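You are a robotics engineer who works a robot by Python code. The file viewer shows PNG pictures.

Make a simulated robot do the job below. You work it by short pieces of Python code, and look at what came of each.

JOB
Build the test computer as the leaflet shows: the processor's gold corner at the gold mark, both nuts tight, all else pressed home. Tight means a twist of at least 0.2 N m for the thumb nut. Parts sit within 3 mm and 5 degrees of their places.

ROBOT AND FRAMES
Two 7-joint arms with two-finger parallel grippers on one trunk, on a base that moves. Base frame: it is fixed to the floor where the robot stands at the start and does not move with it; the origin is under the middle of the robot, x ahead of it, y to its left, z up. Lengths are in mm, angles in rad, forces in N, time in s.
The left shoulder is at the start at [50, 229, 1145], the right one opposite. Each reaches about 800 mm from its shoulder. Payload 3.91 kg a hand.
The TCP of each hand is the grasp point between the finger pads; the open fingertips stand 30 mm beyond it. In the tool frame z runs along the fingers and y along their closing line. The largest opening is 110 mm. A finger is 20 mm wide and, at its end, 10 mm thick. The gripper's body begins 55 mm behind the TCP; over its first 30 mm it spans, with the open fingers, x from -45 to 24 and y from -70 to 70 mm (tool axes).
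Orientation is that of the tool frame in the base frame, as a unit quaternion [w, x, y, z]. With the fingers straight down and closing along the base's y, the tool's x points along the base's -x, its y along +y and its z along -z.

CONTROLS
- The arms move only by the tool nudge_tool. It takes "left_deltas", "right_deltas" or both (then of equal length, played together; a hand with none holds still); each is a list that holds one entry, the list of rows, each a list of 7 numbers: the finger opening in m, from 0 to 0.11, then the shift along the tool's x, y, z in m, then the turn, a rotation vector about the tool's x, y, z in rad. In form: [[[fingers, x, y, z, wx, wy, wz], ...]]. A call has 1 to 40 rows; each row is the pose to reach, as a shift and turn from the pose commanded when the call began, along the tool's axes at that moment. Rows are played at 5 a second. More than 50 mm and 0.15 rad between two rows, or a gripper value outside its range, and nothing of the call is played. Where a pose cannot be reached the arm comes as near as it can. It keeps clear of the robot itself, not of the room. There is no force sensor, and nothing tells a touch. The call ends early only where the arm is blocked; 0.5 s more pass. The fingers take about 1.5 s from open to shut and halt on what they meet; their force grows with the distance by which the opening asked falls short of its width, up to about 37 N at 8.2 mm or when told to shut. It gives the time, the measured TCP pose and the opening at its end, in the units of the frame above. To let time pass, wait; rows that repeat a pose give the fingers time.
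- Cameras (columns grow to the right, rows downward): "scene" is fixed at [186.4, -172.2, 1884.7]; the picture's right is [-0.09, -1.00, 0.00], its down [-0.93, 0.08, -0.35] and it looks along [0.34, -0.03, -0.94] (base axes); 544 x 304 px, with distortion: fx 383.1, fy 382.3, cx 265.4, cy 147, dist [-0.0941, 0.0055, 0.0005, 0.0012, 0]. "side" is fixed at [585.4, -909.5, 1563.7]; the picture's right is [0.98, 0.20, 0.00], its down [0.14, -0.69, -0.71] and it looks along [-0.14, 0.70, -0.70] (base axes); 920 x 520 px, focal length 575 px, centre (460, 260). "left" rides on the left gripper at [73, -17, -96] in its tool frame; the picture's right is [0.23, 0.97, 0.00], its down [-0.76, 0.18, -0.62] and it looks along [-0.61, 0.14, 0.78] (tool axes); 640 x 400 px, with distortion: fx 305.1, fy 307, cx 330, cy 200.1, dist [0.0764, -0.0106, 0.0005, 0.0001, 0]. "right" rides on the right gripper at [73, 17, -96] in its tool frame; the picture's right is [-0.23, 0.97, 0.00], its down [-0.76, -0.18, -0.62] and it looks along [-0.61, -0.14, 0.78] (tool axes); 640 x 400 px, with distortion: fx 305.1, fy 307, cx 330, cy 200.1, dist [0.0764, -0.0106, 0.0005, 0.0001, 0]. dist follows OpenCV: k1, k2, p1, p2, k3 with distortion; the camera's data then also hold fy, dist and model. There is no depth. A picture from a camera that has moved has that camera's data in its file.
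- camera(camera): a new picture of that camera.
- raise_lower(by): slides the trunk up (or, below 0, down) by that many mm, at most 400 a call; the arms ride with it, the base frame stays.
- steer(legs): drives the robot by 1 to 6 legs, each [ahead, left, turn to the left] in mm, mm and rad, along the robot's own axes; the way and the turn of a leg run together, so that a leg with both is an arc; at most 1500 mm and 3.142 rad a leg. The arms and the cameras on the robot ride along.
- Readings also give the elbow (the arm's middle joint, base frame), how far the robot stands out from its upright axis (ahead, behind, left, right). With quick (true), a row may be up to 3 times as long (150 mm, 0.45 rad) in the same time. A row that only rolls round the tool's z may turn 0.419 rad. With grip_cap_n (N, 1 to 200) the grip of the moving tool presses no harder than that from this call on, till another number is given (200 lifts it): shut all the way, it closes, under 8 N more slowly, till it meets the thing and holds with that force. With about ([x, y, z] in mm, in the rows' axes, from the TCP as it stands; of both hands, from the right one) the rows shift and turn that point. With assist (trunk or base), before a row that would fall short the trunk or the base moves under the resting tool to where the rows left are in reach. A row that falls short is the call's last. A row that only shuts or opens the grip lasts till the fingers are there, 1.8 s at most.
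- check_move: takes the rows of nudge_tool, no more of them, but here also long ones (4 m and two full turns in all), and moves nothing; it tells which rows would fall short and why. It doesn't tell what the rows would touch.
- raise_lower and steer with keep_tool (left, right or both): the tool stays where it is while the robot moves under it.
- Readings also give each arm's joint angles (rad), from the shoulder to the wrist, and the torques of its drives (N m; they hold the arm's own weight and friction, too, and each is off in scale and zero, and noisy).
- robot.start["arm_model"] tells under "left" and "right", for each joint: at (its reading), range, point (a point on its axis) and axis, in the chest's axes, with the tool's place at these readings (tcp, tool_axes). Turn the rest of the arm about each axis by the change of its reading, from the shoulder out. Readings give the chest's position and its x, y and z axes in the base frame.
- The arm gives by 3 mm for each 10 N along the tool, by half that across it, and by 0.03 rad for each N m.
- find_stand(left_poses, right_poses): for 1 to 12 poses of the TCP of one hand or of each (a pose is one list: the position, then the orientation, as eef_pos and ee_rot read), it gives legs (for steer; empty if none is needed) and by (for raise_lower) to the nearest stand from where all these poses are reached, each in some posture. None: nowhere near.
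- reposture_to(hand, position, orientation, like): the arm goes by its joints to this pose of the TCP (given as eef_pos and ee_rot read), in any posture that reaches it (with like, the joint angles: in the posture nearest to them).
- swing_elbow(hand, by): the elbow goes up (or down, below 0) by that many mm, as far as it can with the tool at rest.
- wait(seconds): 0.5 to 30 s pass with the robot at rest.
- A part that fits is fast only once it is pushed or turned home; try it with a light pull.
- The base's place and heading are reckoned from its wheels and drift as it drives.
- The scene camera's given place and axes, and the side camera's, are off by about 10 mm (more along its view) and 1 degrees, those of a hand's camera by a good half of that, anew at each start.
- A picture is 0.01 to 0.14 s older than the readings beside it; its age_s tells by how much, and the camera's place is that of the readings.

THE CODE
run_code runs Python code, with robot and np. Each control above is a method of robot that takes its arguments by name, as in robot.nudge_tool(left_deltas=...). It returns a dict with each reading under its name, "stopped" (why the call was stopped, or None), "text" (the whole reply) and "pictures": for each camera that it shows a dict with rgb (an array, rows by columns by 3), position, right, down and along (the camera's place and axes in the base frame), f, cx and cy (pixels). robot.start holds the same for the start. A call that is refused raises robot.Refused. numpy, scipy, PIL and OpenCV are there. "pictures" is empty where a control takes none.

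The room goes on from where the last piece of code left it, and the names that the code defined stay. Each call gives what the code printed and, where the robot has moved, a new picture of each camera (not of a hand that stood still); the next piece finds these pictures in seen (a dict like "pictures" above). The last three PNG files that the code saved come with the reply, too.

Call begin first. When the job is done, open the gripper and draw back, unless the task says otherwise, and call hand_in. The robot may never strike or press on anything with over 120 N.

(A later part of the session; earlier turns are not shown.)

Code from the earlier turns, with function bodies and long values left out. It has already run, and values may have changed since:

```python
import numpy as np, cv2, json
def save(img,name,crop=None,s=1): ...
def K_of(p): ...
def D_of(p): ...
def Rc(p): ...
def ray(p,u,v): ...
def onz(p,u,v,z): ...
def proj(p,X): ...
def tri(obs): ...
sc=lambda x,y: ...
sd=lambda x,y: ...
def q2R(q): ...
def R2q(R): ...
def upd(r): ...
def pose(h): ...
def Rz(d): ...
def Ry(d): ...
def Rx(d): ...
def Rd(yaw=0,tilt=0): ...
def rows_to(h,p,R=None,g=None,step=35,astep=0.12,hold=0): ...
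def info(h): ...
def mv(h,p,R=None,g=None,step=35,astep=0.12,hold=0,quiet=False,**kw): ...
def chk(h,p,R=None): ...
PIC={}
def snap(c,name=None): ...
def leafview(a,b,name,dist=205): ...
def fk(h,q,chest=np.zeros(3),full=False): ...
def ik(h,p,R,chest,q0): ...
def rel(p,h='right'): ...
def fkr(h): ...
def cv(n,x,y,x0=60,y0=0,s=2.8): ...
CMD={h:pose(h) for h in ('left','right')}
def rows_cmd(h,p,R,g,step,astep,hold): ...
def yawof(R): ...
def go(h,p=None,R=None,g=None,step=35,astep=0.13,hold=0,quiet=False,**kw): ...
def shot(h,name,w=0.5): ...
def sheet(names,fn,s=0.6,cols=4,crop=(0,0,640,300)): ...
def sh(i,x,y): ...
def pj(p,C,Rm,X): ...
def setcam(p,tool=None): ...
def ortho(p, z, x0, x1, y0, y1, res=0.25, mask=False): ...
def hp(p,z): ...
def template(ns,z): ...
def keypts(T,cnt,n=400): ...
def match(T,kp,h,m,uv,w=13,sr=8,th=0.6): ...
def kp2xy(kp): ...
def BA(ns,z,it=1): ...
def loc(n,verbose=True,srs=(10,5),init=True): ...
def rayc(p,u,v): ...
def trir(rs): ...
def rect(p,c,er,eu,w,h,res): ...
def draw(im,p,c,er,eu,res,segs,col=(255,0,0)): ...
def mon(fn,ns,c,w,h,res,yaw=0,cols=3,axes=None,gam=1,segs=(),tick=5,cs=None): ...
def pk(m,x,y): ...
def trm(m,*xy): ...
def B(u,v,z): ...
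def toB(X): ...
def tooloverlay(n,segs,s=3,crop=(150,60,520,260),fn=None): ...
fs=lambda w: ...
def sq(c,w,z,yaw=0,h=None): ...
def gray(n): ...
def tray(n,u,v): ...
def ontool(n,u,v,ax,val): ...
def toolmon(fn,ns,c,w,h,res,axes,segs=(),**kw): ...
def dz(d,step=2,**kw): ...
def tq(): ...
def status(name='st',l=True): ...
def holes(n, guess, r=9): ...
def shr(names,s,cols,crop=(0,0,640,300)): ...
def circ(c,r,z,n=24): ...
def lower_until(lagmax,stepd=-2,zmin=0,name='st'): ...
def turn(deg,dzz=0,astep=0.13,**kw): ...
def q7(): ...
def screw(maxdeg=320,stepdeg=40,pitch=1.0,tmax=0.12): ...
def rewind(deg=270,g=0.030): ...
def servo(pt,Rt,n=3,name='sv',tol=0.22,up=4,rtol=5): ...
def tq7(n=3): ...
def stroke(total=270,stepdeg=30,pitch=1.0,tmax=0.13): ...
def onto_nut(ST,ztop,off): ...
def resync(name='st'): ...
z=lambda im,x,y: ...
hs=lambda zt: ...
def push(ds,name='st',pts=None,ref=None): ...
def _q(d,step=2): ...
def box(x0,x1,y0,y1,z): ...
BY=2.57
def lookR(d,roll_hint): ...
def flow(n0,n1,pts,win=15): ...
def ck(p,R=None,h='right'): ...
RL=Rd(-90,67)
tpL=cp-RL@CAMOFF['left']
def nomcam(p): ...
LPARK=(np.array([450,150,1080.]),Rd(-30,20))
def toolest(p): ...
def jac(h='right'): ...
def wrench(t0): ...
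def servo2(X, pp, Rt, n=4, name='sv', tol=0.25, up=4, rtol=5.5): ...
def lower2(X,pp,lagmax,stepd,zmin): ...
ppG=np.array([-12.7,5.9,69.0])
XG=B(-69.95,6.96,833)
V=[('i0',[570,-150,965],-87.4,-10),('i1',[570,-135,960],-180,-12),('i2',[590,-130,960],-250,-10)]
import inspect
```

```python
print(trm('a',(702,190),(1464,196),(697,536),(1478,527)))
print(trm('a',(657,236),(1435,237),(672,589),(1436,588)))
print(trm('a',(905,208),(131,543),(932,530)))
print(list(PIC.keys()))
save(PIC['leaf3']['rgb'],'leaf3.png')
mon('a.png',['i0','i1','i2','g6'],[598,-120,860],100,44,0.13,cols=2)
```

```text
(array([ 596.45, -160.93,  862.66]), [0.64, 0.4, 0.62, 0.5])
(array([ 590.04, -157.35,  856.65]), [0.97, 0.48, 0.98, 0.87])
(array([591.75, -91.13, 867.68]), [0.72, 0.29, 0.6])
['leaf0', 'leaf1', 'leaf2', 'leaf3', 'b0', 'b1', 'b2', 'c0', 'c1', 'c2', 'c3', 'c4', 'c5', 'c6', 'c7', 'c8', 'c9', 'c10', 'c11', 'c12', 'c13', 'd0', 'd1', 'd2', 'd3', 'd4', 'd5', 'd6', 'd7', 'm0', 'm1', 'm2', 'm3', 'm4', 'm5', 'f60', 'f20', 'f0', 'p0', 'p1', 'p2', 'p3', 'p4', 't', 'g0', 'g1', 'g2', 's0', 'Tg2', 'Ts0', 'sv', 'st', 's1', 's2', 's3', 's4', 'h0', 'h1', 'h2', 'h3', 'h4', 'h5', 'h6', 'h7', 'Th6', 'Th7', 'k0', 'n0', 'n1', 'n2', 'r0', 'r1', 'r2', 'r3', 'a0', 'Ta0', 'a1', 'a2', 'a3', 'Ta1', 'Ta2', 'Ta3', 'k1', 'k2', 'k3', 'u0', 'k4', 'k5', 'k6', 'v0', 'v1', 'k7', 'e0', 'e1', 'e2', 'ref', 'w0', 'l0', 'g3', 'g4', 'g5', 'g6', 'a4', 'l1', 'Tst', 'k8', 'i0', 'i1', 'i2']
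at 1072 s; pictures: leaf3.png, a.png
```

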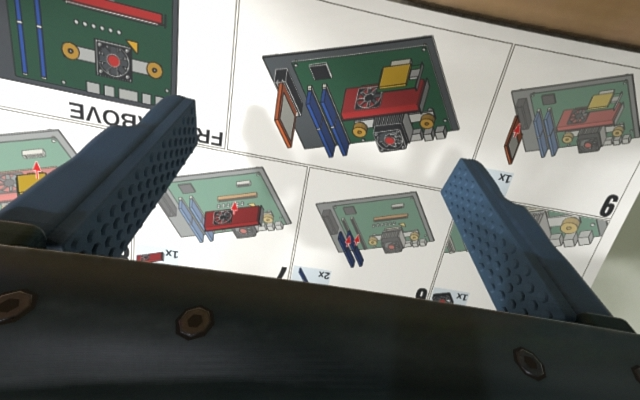

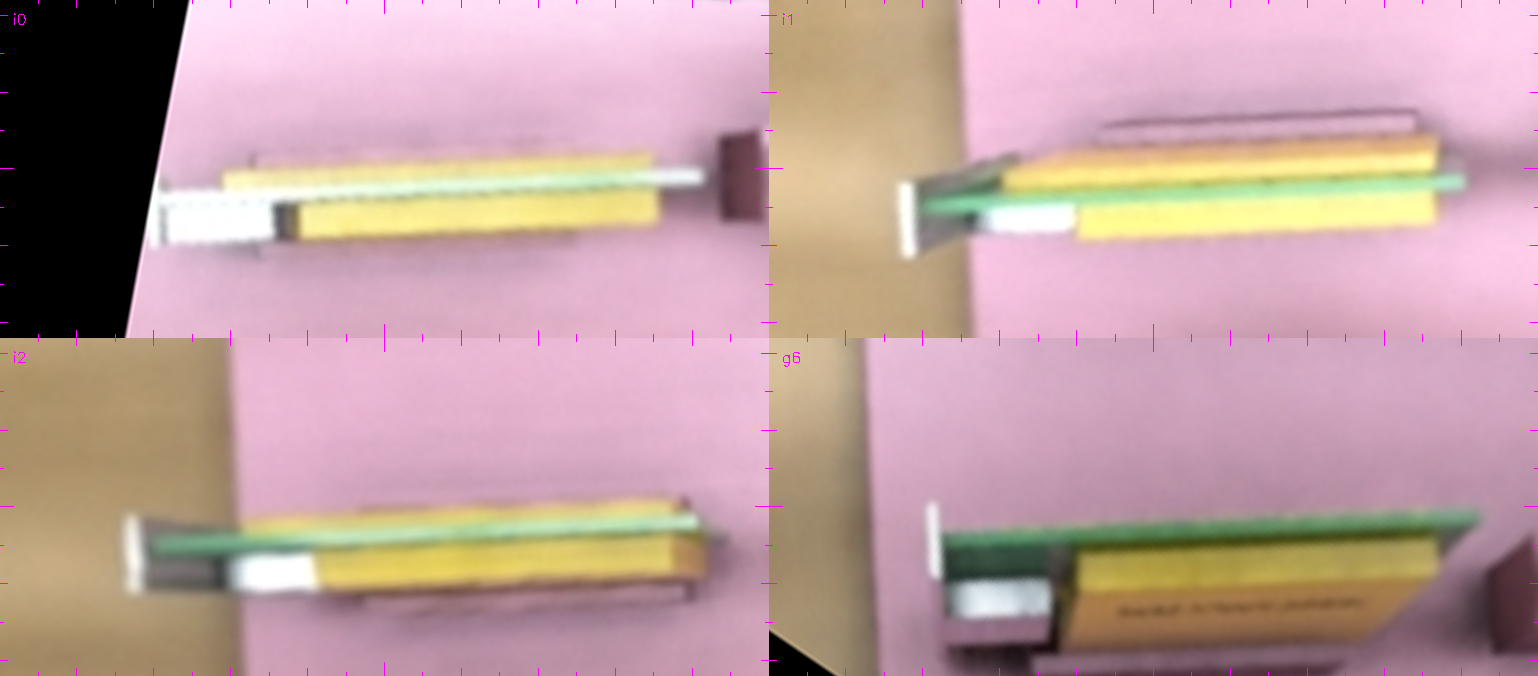

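```python
ims=[]
for n in ['leaf0','leaf1','leaf2','leaf3']:
    ims.append(cv2.resize(PIC[n]['rgb'][:300][::-1,::-1],None,fx=1.4,fy=1.4,interpolation=cv2.INTER_CUBIC))
save(np.vstack([np.hstack(ims[:2]),np.hstack(ims[2:])]),'leafs.png')
save(PIC['leaf3']['rgb'][20:190,250:640][::-1,::-1].copy(),'leaf3z.png',s=4)
print(trm('a',(657,153),(1436,155),(671,500)))
print(trm('a',(298,239),(1077,238),(319,591),(1078,591)))
print(trm('a',(165,200),(918,208),(150,546),(942,542)))
```

```text
(array([ 599.59, -156.71,  855.59]), [0.6, 0.18, 0.42])
(array([ 588.09, -109.65,  855.65]), [0.92, 0.64, 1.06, 0.89])
(array([593.03, -91.74, 864.35]), [0.84, 0.85, 0.37, 1.26])
at 1072 s; pictures: leafs.png, leaf3z.png
```

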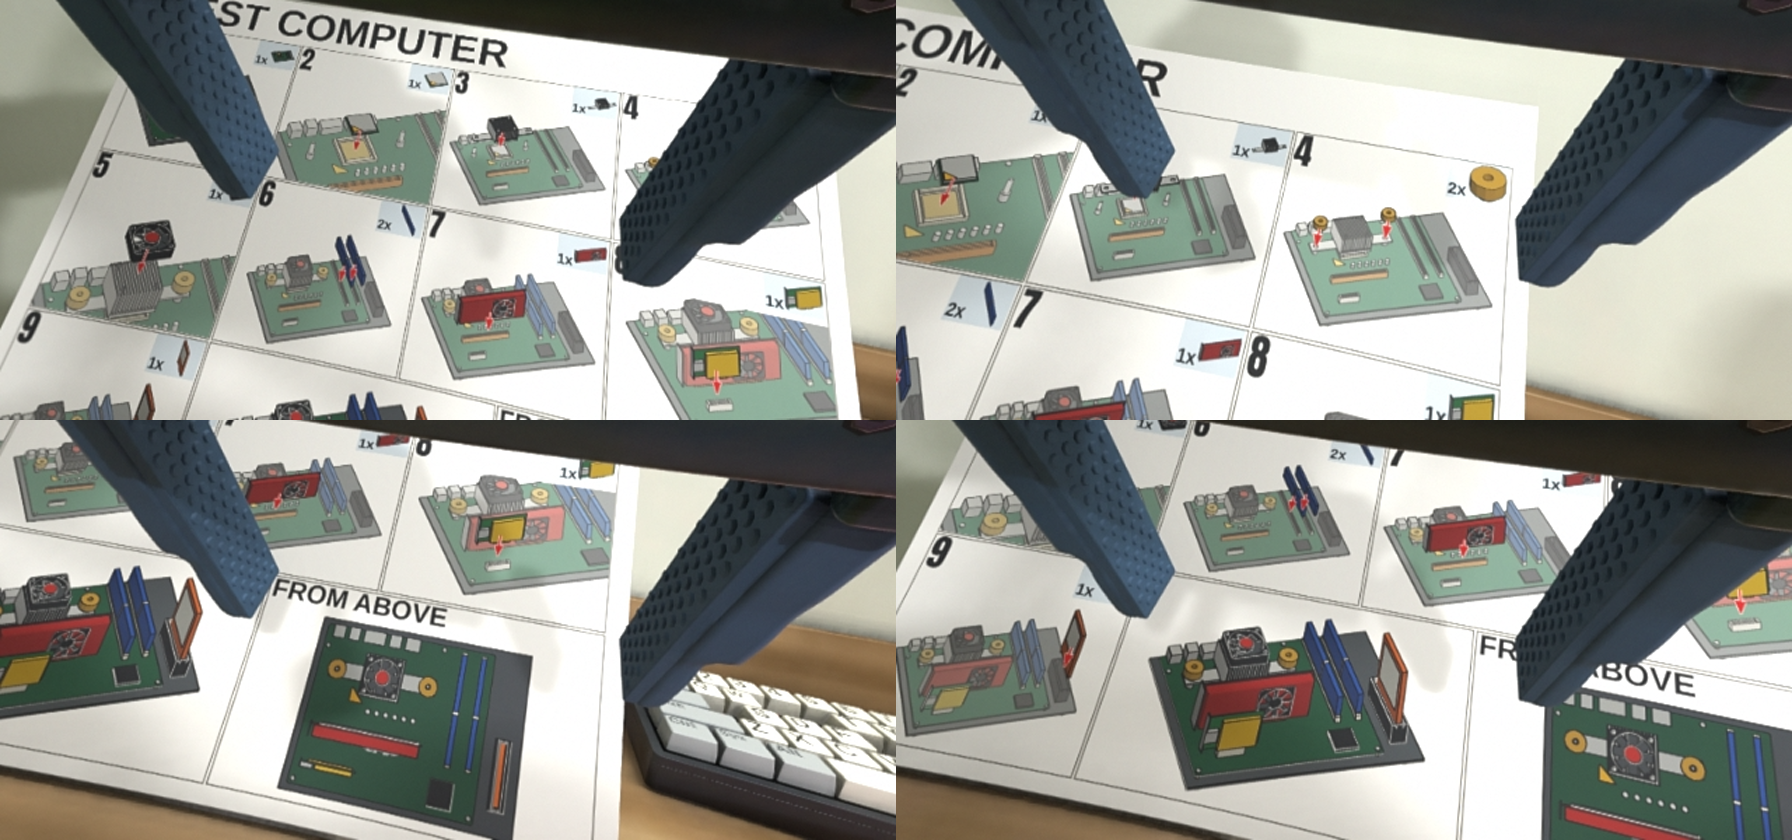

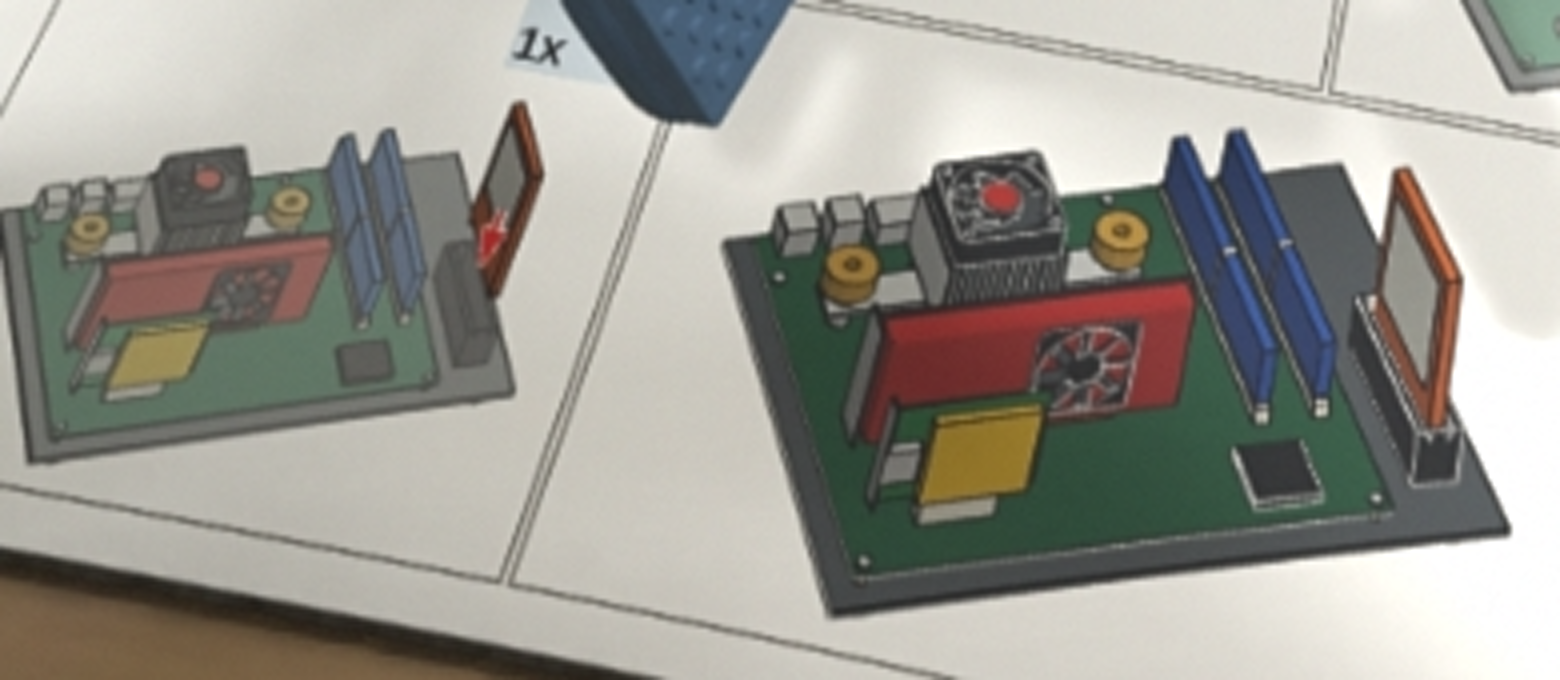

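```python
Rt=Rd(-87.43)
go('right',[590,-124,1000],Rd(-250,0))
go('right',[590,-124,1000],Rd(-170,0),g=0.04)
go('right',[593.3,-124,1000],Rt)
go('right',[593.3,-124,900],Rt,step=20)
p=shot('right','g0'); setcam(p); print(p['T'][0])
zt=p['T'][0][2]-856
toolmon('b.png',['g0'],[0,0,zt],100,44,0.1,([-1,0,0],[0,1,0]),segs=[box(-33,14.5,-4.5,5,zt)],cols=1)
```

```text
r t1072 cmd [ 590. -124. 1000.] yaw 110.0 err [-0.8  0.3  0.6] fk [1.8 1.3 1.1] rot(mrad) [-5. -4. -1.] w 80.1 stop None
r t1075 cmd [ 590. -124. 1000.] yaw -170.0 err [-1.  -0.2  0.2] fk [1.6 0.9 0.3] rot(mrad) [-2.  2.  4.] w 40.1 stop None
r t1078 cmd [ 593.3 -124.  1000. ] yaw -87.4 err [ 0.4 -1.5  0.6] fk [1.6 0.5 0. ] rot(mrad) [ 1. -1. -2.] w 40.1 stop None
r t1079 cmd [ 593.3 -124.   900. ] yaw -87.4 err [ 0.2  0.2 -0.7] fk [-0.2  0.1  0.7] rot(mrad) [ 1.  1. -2.] w 40.1 stop None
[ 593.16 -124.69  899.84]
at 1080 s; pictures: scene, right, side, b.png
```

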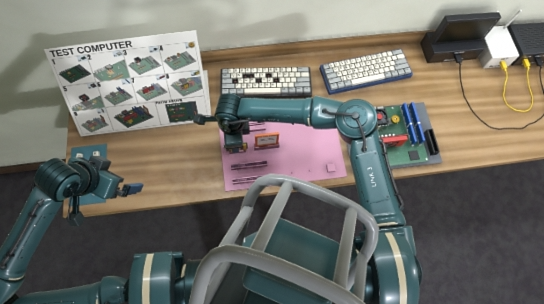

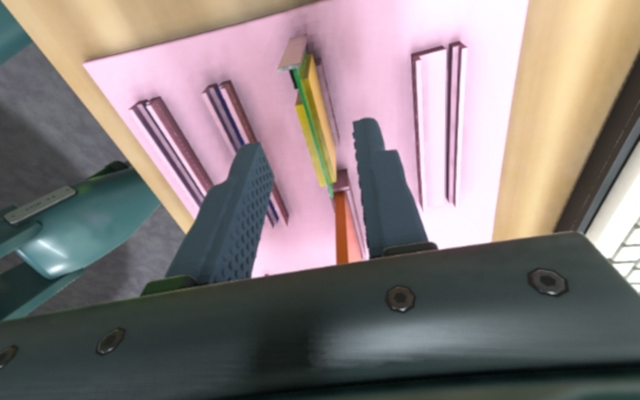

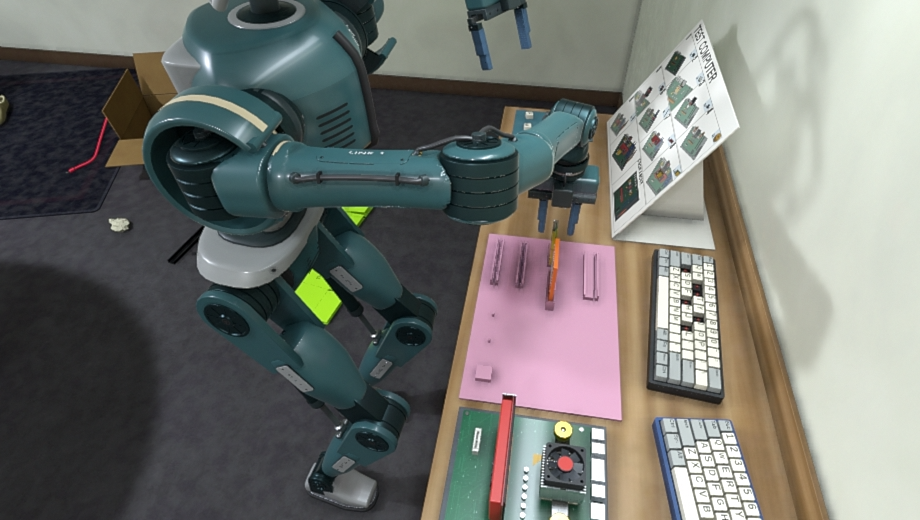

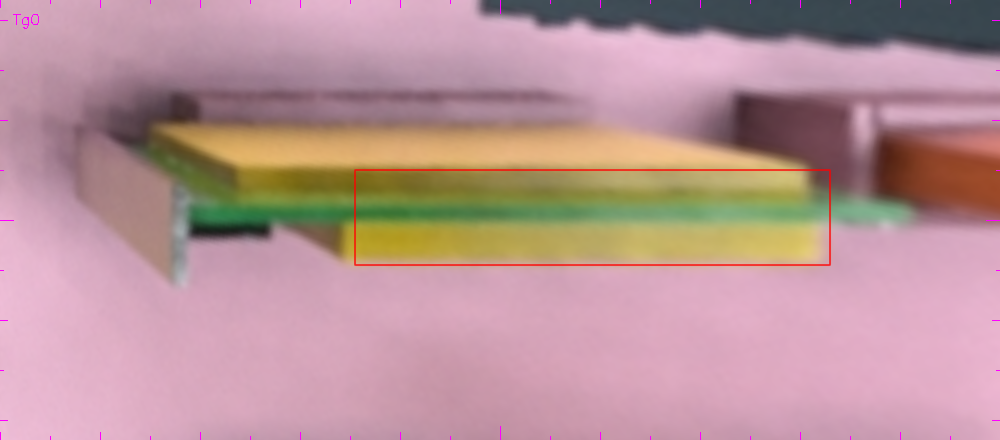

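```python
go('right',[593.3,-124,866],Rt,step=10)
p=shot('right','g1'); setcam(p); print(p['T'][0])
go('right',g=0.0,hold=2)
p=shot('right','g2'); setcam(p); print(p['T'][0],p['w'])
go('right',[593.3,-124,886],Rt,step=4)
p=shot('right','a0'); setcam(p); print(p['T'][0],p['w'])
toolmon('b.png',['g1','g2','a0'],[0,0,10],100,30,0.1,([-1,0,0],[0,1,0]),segs=[box(-32,15.5,-4.5,5,10)],cols=1)
```

```text
r t1081 cmd [ 593.3 -124.   866. ] yaw -87.4 err [ 1.2  1.  -0.4] fk [-0.1 -0.1  0.6] rot(mrad) [ 1.  1. -2.] w 40.1 stop None
[ 593.33 -124.09  866.04]
r t1083 cmd [ 593.3 -124.   866. ] yaw -87.4 err [ 1.1  0.9 -0.2] fk [-0.6  0.1  0.9] rot(mrad) [ 1. -1. -2.] w 8.2 stop None
[ 593.36 -124.09  866.06] 8.2
r t1085 cmd [ 593.3 -124.   886. ] yaw -87.4 err [ 0.6  0.6 -0.8] fk [-0.2  0.   1.1] rot(mrad) [ 4.  2. -2.] w 8.2 stop None
[ 593.32 -124.13  885.56] 8.2
at 1085 s; pictures: scene, right, side, b.png
```

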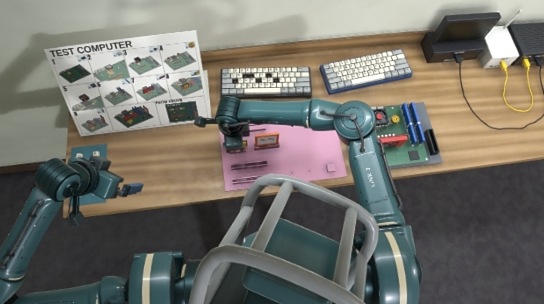

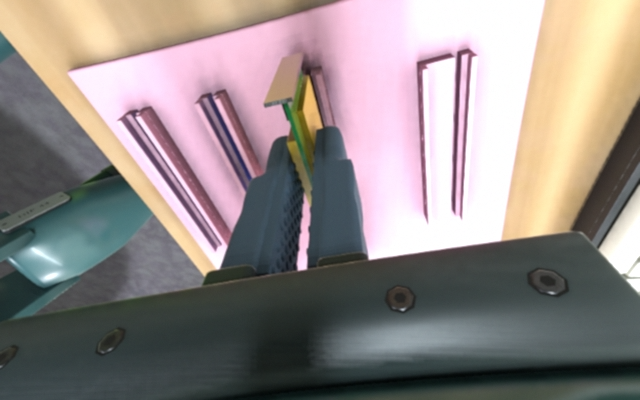

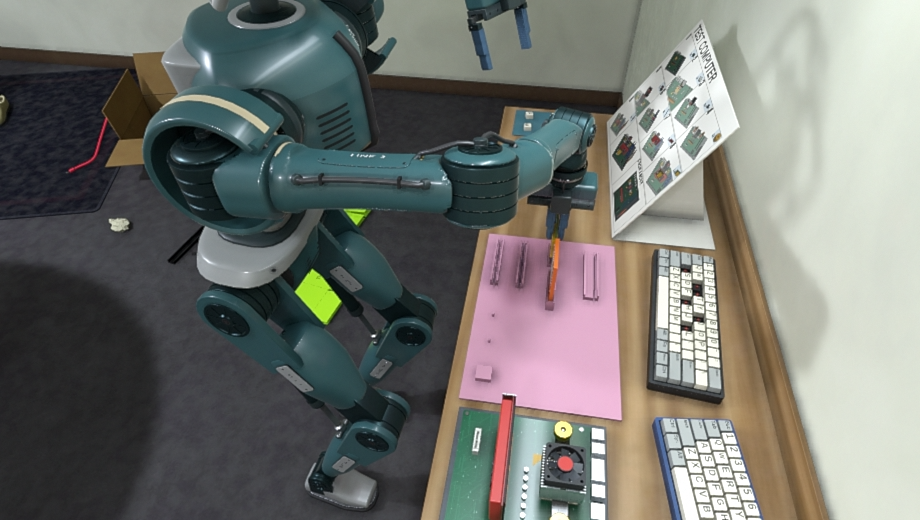

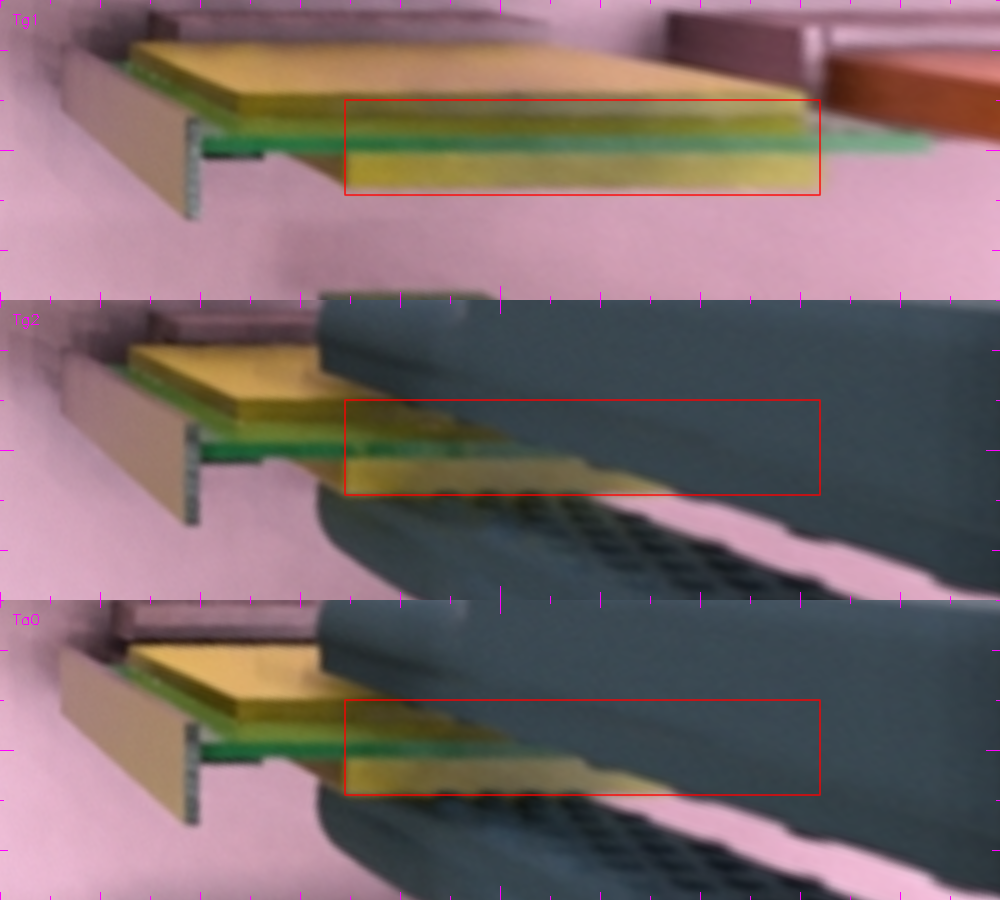

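```python
go('right',[593.3,-124,1010],Rt,step=20)
go('right',[510,-290,1010],Rd(-180))
go('left',tpL,RL)
p=shot('left','l2',1.0); nomcam(p); p['C']=p['position']+np.array([0,-9.8,0])
q=shot('right','a1'); setcam(q); print(q['T'][0],q['w'])
mon('c.png',['l2'],[510,-291.5,975],110,80,0.1,axes=([-1,0,0],[0,0,1]),cols=1)
```

```text
r t1087 cmd [ 593.3 -124.  1010. ] yaw -87.4 err [ 0.1  0.3 -0.9] fk [-0.2 -0.3  0.4] rot(mrad) [ 3.  0. -2.] w 8.2 stop None
r t1090 cmd [ 510. -290. 1010.] yaw -180.0 err [ 0.5  0.1 -0.6] fk [1.9 0.1 0.3] rot(mrad) [-2.  4. -4.] w 8.2 stop None
l t1093 cmd [ 517.  -181.9  994.7] yaw -90.0 err [-1.4 -1.6 -0.4] fk [ 0.4 -0.7  1.1] rot(mrad) [-3.  1. -4.] w 110.1 stop None
[ 509.91 -290.2  1009.67] 8.2
at 1094 s; pictures: scene, right, left, side, c.png
```

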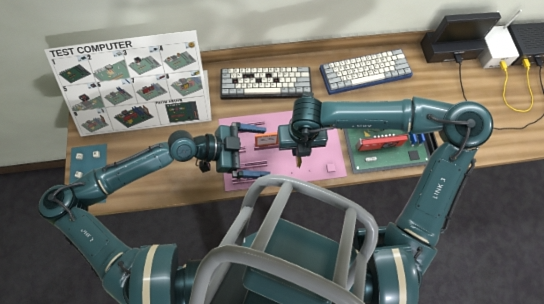

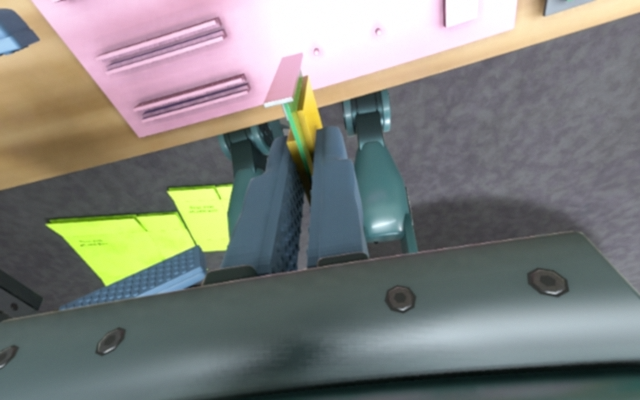

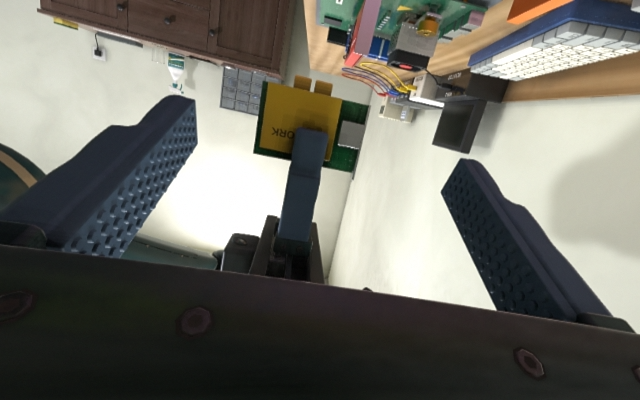

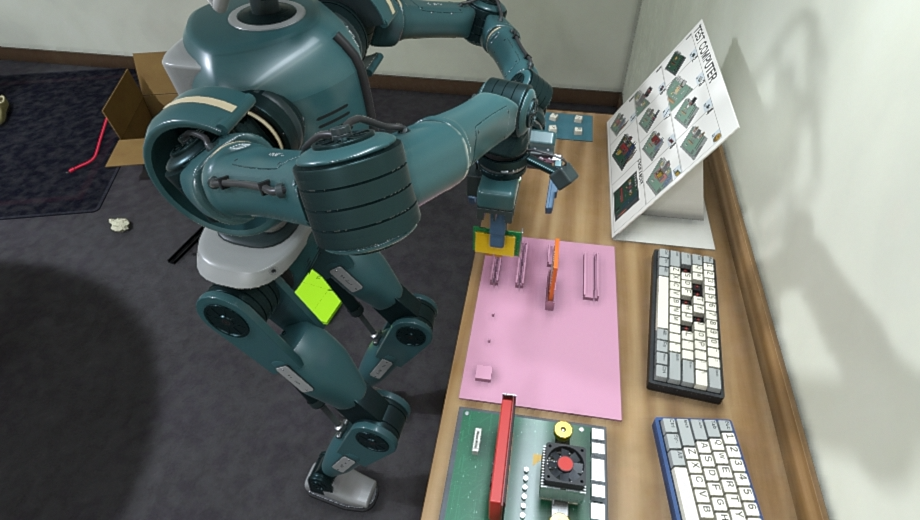

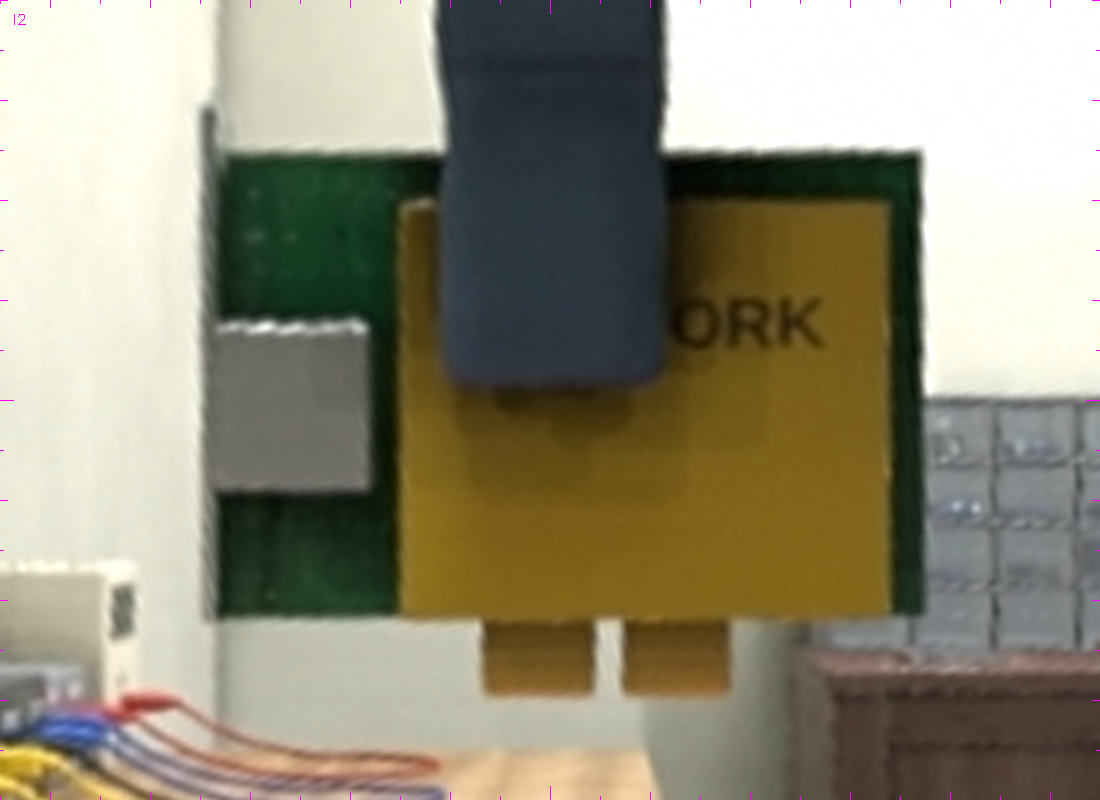

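```python
go('left',*LPARK)
pp=np.array([-4.45,1.45,58.0]); Rt=Rd(-87.43)
X=B(-113.8,38.8,833.1); print(X)
tc=X-Rt@pp; print(tc)
go('right',[tc[0],tc[1],1010],Rt)
go('right',[tc[0],tc[1],tc[2]+40],Rt,step=15)
shot('right','k9'); print(loc('k9'))
mon('d.png',['k9','k8'],X,60,36,0.08,yaw=BY,cols=1,segs=[[B(-113.8,38.8-13,833.1),B(-113.8,38.8+13,833.1)],[B(-116,38.8,833.1),B(-111.6,38.8,833.1)]])
```

```text
l t1097 cmd [ 450.  150. 1080.] yaw -30.0 err [-0.3  0.  -1.3] fk [-0.6  0.1 -0.5] rot(mrad) [-1. -2.  2.] w 110.1 stop None
[ 526.03 -528.8   833.1 ]
[ 524.38 -524.42  891.1 ]
r t1100 cmd [ 524.4 -524.4 1010. ] yaw -87.4 err [-0.2 -1.5  0.4] fk [-0.7 -1.3 -1.2] rot(mrad) [-4.  1.  0.] w 8.2 stop None
r t1102 cmd [ 524.4 -524.4  931.1] yaw -87.4 err [ 0.8 -1.3 -0.8] fk [-0.4 -1.1 -1.4] rot(mrad) [3. 0. 0.] w 8.2 stop None
k9 n 27 res 0.08 tcp [ 525.45 -525.5   930.64] -cmd [ 1.07 -1.08 -0.46] rot [-0.3  1.  -2.2]
True
at 1102 s; pictures: scene, right, left, side, d.png
```

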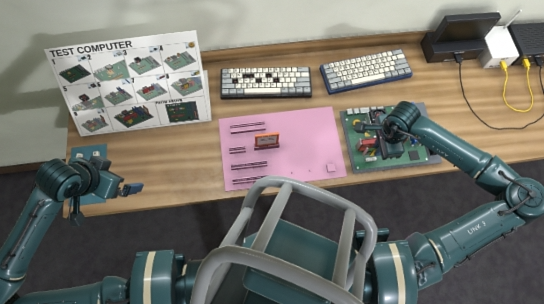

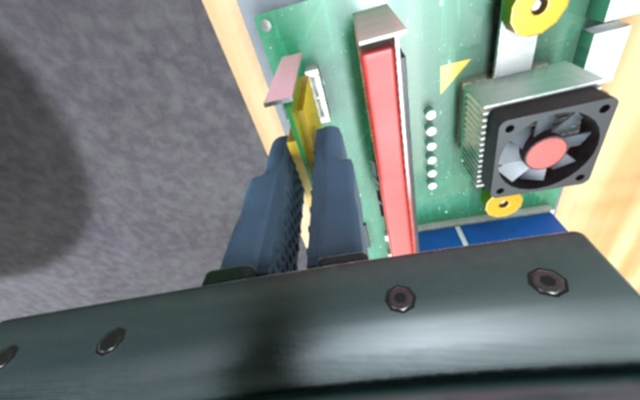

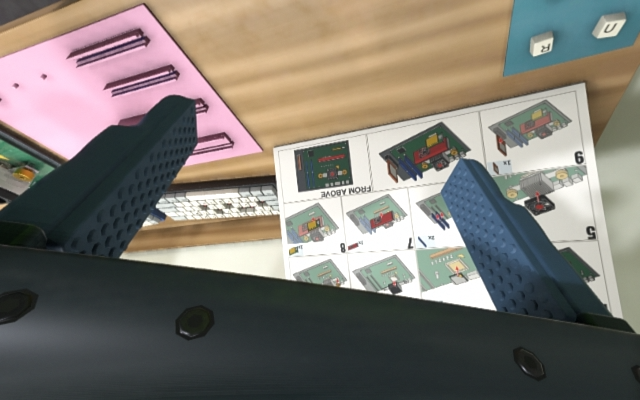

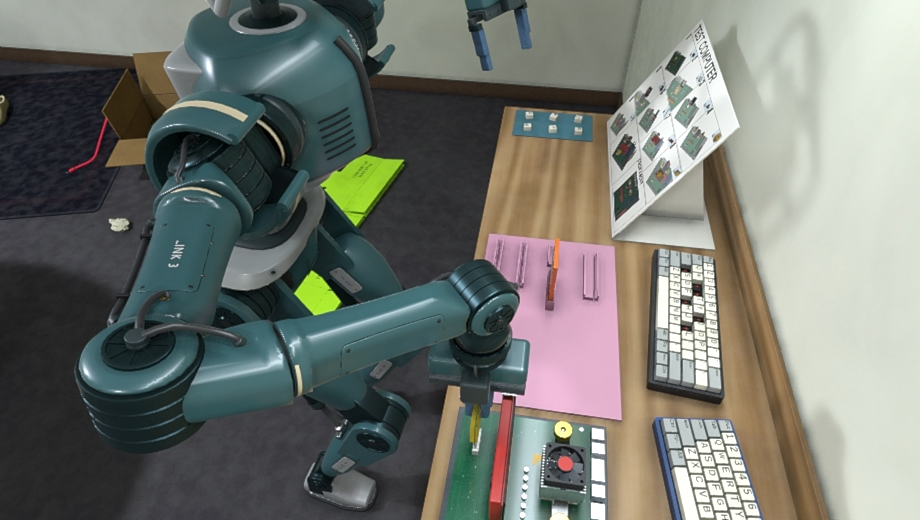

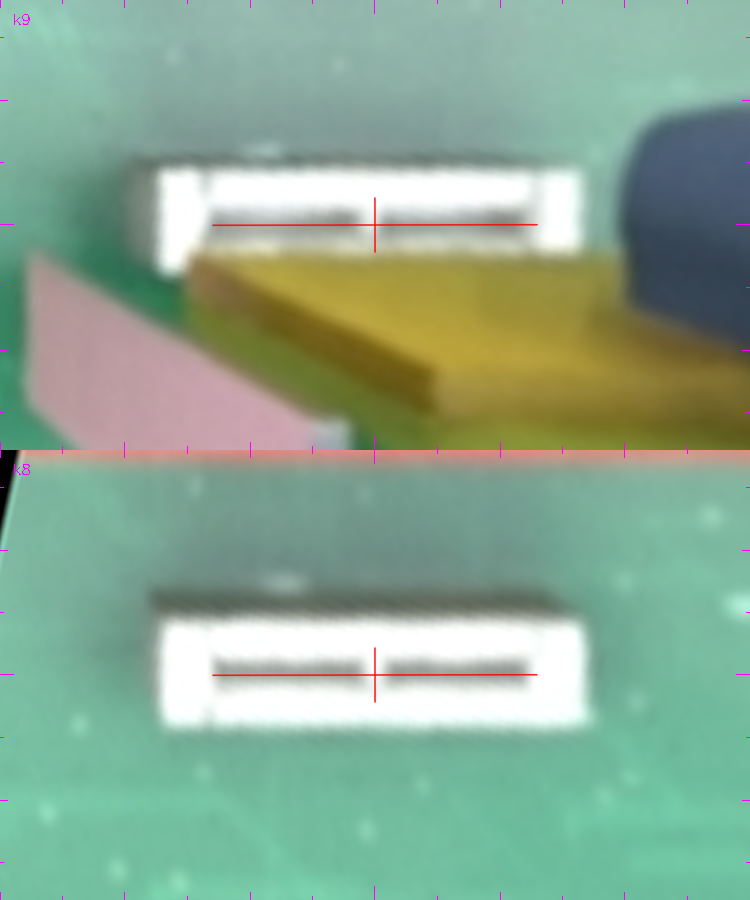

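```python
X=B(-113.6,38.95,833.1)
go('right',CMD['right'][0]+[-0.9,1.2,-33.5],step=8)
servo2(X+[0,0,6],pp,Rt,n=5,tol=0.22)
T0=tq()
toolmon('b.png',['a0','sv'],[10,0,10],80,24,0.08,([-1,0,0],[0,1,0]),segs=[box(-32,15.5,-4.5,5,10)],cols=1)
```

```text
r t1104 cmd [ 523.5 -523.2  897.6] yaw -87.4 err [-1.1  0.2 -1.1] fk [-1.3 -0.8 -0.7] rot(mrad) [3. 3. 0.] w 8.2 stop None
 servo err [ 1.45 -0.43 -0.17] [-1.5 -2.9  1.7]
 servo err [0.32 0.6  0.13] [-1.9 -0.9  0.9]
 servo err [-0.05  0.13 -0.55] [-2.4 -2.2  1.1]
at 1108 s; pictures: scene, right, side, b.png
```

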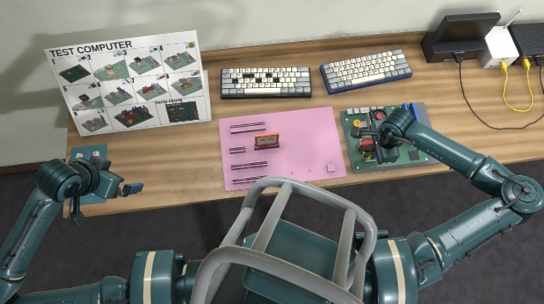

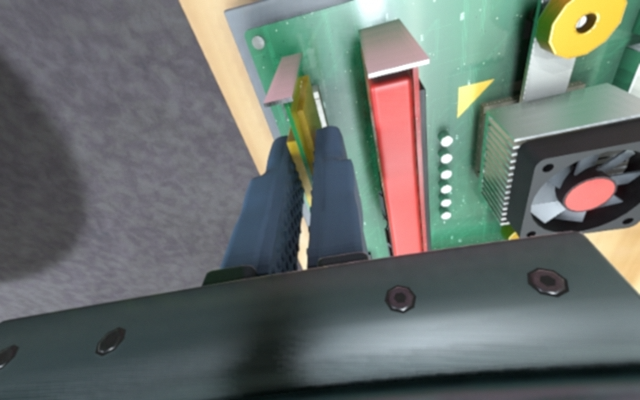

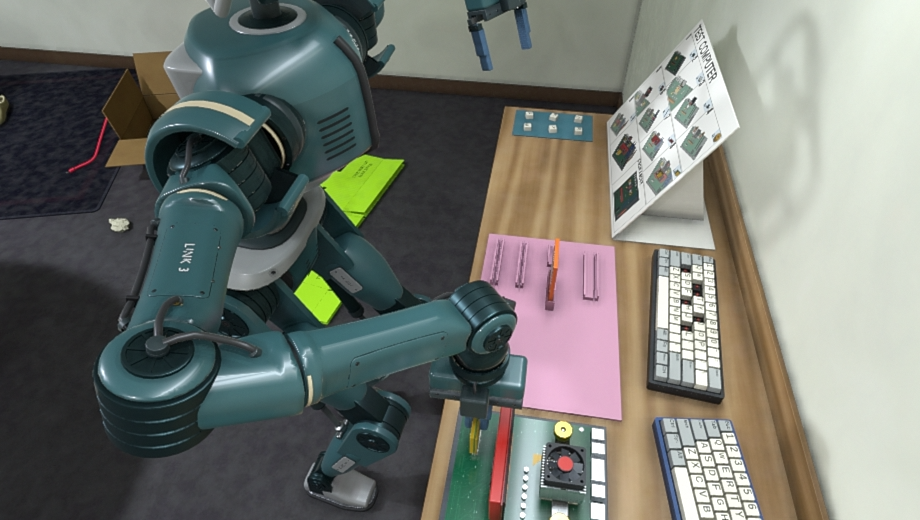

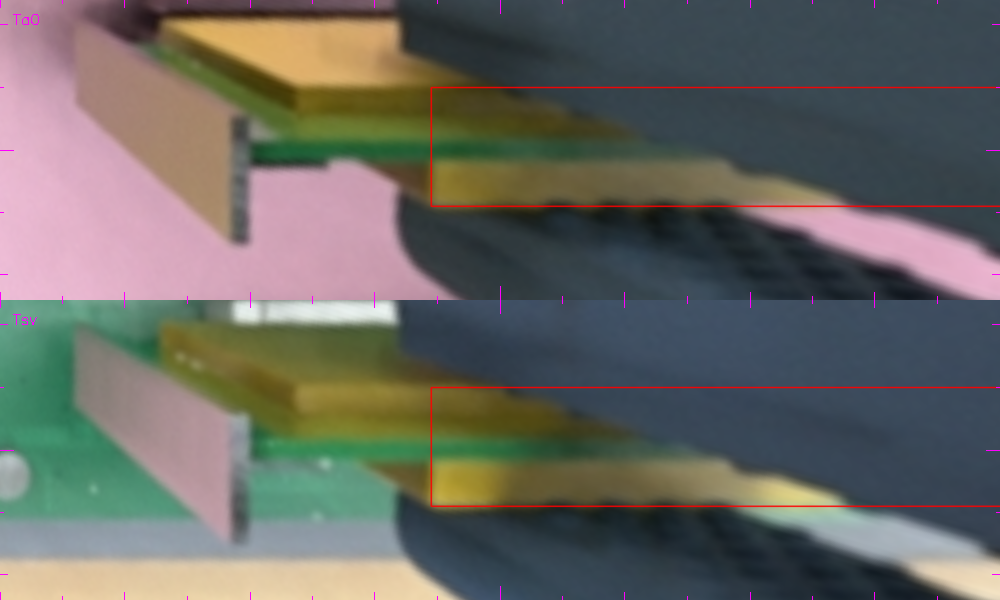

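```python
lower2(X,pp,4.0,-1.5,875)
```

```text
cmd z 896.1 tcp z 895.82 part off [ 1.19 -0.25  4.71] lag -0.28 rot [ 1.3  1.3 -1.3] F [-1.7 -0.2  0.2] 
cmd z 894.6 tcp z 894.85 part off [ 1.12 -0.16  3.74] lag 0.25 rot [ 0.7  1.8 -2.2] F [ 1.7  1.8 -0.4] 
cmd z 893.1 tcp z 892.96 part off [ 0.11 -0.02  1.85] lag -0.14 rot [ 2.2  3.1 -1.8] F [1.3 0.8 0.4] 
cmd z 891.6 tcp z 891.56 part off [0.12 0.07 0.45] lag -0.04 rot [ 2.   0.9 -1.6] F [ 1.1  0.6 -1.3] 
cmd z 890.1 tcp z 890.78 part off [ 0.07  0.2  -0.33] lag 0.68 rot [ 0.9  1.  -1.9] F [-0.7 -0.5 -2.4] 
cmd z 888.6 tcp z 890.03 part off [ 0.09  0.28 -1.08] lag 1.43 rot [ 0.9  0.1 -1.5] F [ 1.2  0.4 -4.7] 
cmd z 887.1 tcp z 889.57 part off [ 0.09  0.34 -1.54] lag 2.47 rot [-0.   5.2 -1.6] F [ 4.7  1.2 -8.2] 
cmd z 885.6 tcp z 888.78 part off [ 0.07  0.39 -2.32] lag 3.18 rot [-0.4  2.4 -1.8] F [ 2.1  2.  -8.6] 
cmd z 884.1 tcp z 888.10 part off [ 0.12  0.32 -3.  ] lag 4.00 rot [ 0.1  4.6 -1.7] F [  4.6   2.1 -10.2]
at 1117 s; pictures: scene, right, side
```

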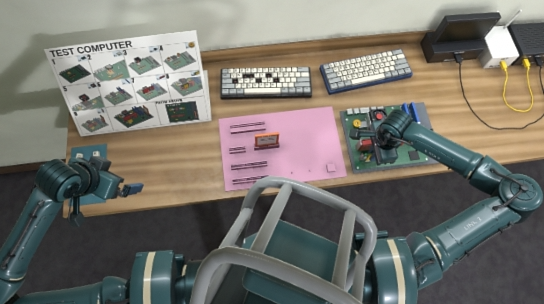

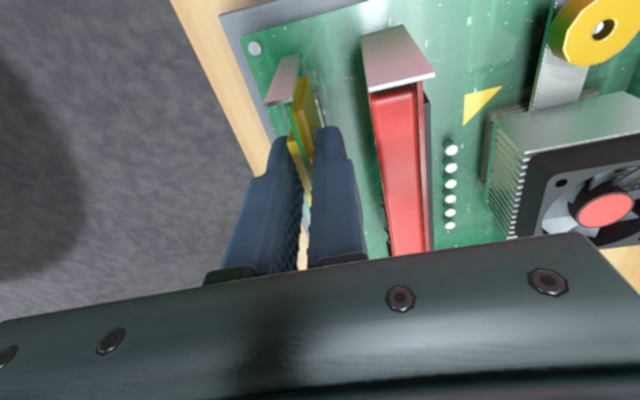

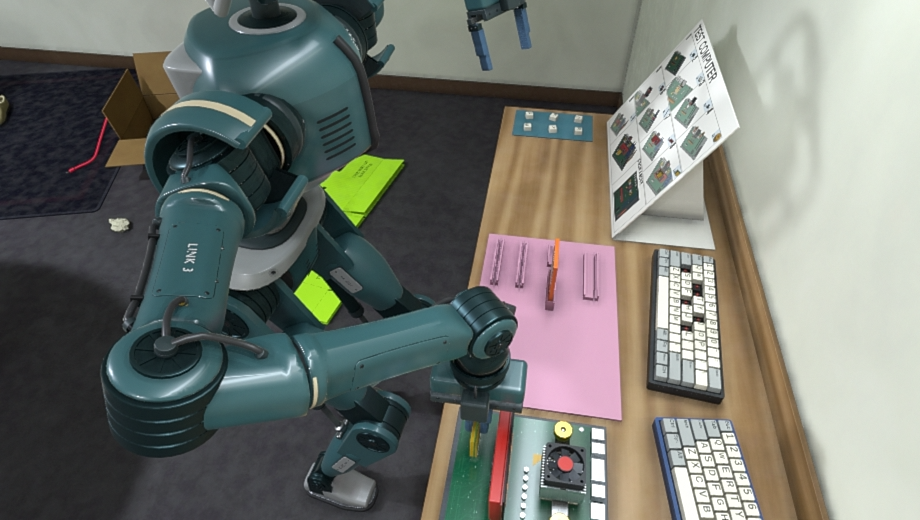

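```python
lower2(X,pp,12.0,-1.5,868)
PIC['e3']=PIC['st']
toolmon('b.png',['sv','e3'],[10,0,10],80,24,0.08,([-1,0,0],[0,1,0]),segs=[box(-32,15.5,-4.5,5,10)],cols=1)
```

```text
cmd z 882.6 tcp z 887.79 part off [ 0.05  0.36 -3.3 ] lag 5.19 rot [-1.1  1.7 -1.4] F [  1.4   1.  -12. ] 
cmd z 881.1 tcp z 885.06 part off [ 0.08  0.44 -6.04] lag 3.96 rot [-0.7  0.4 -2.1] F [  2.5   1.6 -10. ] 
cmd z 879.6 tcp z 883.98 part off [ 0.18  0.25 -7.11] lag 4.38 rot [-1.2 -1.6 -2.1] F [  2.5   1.9 -11.1] 
cmd z 878.1 tcp z 884.04 part off [ 0.18  0.22 -7.05] lag 5.94 rot [-1.6 -0.8 -2.2] F [  2.4   2.6 -14.8] 
cmd z 876.6 tcp z 883.99 part off [ 0.2   0.26 -7.09] lag 7.39 rot [-2.9 -0.7 -2.6] F [  3.5   2.6 -17.4] 
cmd z 875.1 tcp z 884.16 part off [ 0.17  0.29 -6.92] lag 9.06 rot [-4.  -0.2 -2.5] F [  4.8   2.9 -22.1] 
cmd z 873.6 tcp z 884.13 part off [ 0.21  0.33 -6.95] lag 10.53 rot [-5.3  0.1 -2.9] F [  5.2   3.  -24.5] 
cmd z 872.1 tcp z 884.11 part off [ 0.21  0.35 -6.96] lag 12.01 rot [-5.9 -0.9 -2.9] F [  6.6   4.2 -29. ]
at 1124 s; pictures: scene, right, side, b.png
```

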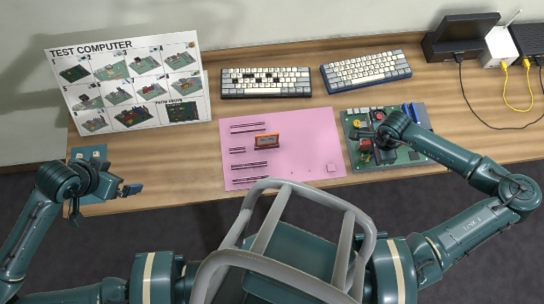

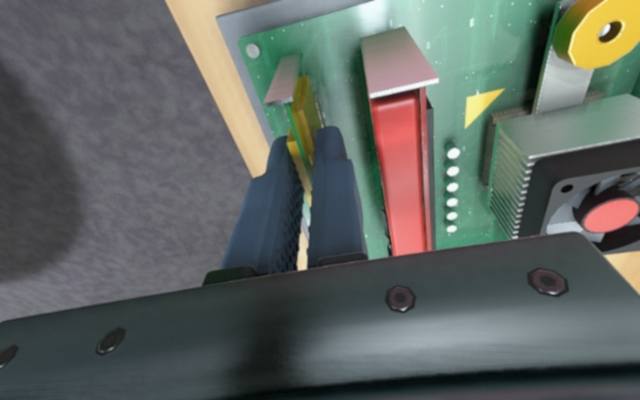

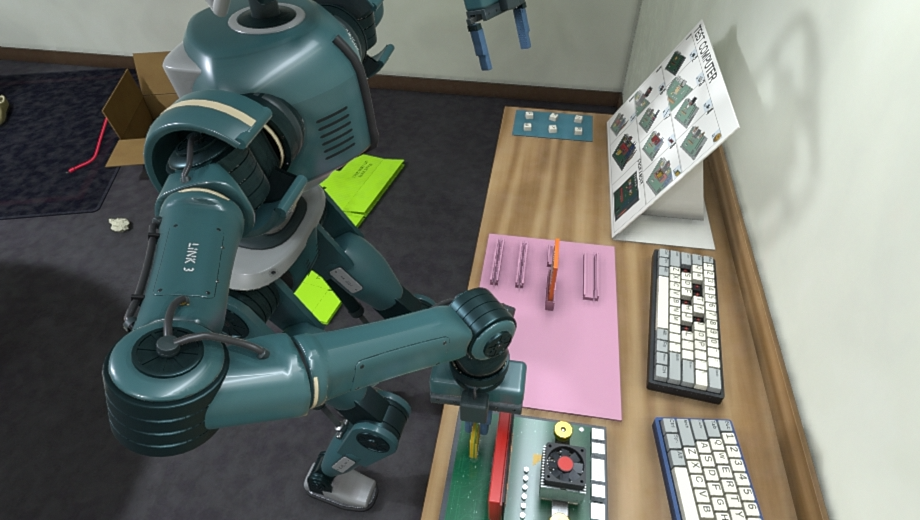

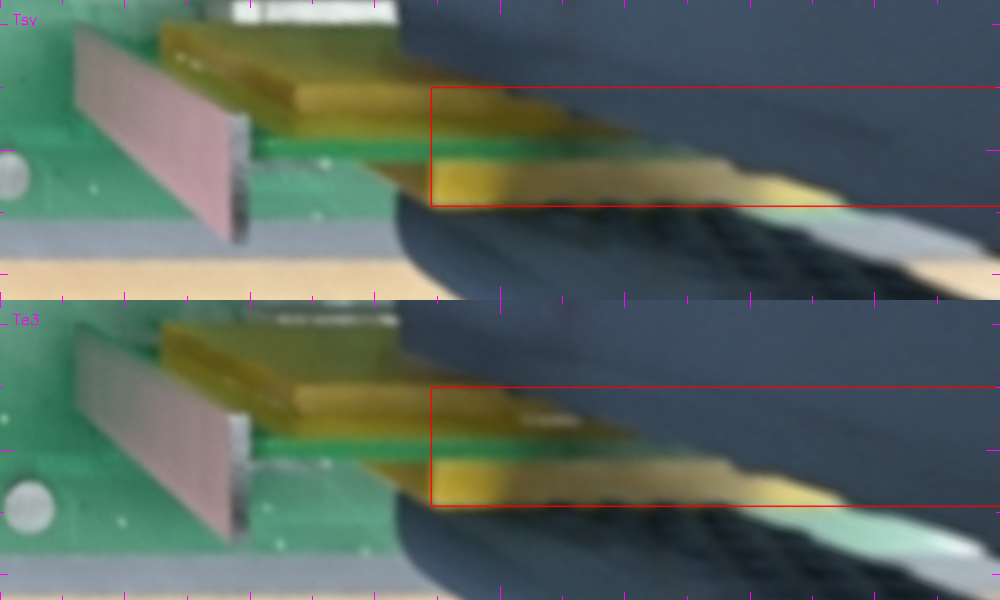

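```python
push([11.5,1.5,1.5]); print(wrench(T0)[:3].round(1))
push([-3.2])
go('right',g=0.018,hold=2)
status()
go('right',CMD['right'][0]+[0,0,70],step=12)
shot('right','e4'); print(loc('e4'))
```

```text
cmd z 883.6 tcp [ 524.71 -524.08  884.01] vis lag [-0.01 -0.98  0.41] tilt [0.3 1.2] yaw -87.53 w 8.2 tq [ 8.83 -2.87  5.12  0.55  0.06 -0.07 -0.02]
cmd z 885.1 tcp [ 524.77 -524.24  884.32] vis lag [ 0.05 -1.14 -0.78] tilt [-1.8  4. ] yaw -87.50 w 8.2 tq [10.69 -3.57  6.48  0.27  0.06  0.13 -0.03]
cmd z 886.6 tcp [ 524.71 -524.13  884.52] vis lag [-0.   -1.03 -2.08] tilt [-2.5  4.6] yaw -87.50 w 8.2 tq [12.24 -3.13  7.32  0.13 -0.08  0.1  -0.01]
[ 0.2 -1.2  5.8]
cmd z 883.4 tcp [ 524.78 -524.1   884.51] vis lag [ 0.06 -1.    1.11] tilt [-2.9  3.8] yaw -87.52 w 8.2 tq [10.91 -2.64  6.16  0.63 -0.1  -0.16 -0.03]
r t1129 cmd [ 524.7 -523.1  883.4] yaw -87.4 err [ 0.1 -0.3 -0.1] fk [-0.3 -0.2  0.3] rot(mrad) [ 4.  2. -2.] w 18.2 stop None
cmd z 883.4 tcp [ 524.84 -523.98  883.93] vis lag [ 0.12 -0.87  0.53] tilt [-1.9  4.3] yaw -87.53 w 18.2 tq [10.22 -2.86  5.62  0.5  -0.01 -0.03 -0.01]
r t1131 cmd [ 524.7 -523.1  953.4] yaw -87.4 err [0.3 1.1 0. ] fk [ 1.2 -0.6 -0.2] rot(mrad) [ 4.  2. -2.] w 18.2 stop None
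e4 n 23 res 0.09 tcp [ 524.9  -524.03  953.4 ] -cmd [ 0.19 -0.93 -0.  ] rot [ 2.8  4.1 -1.5]
True
at 1132 s; pictures: scene, right, side
```

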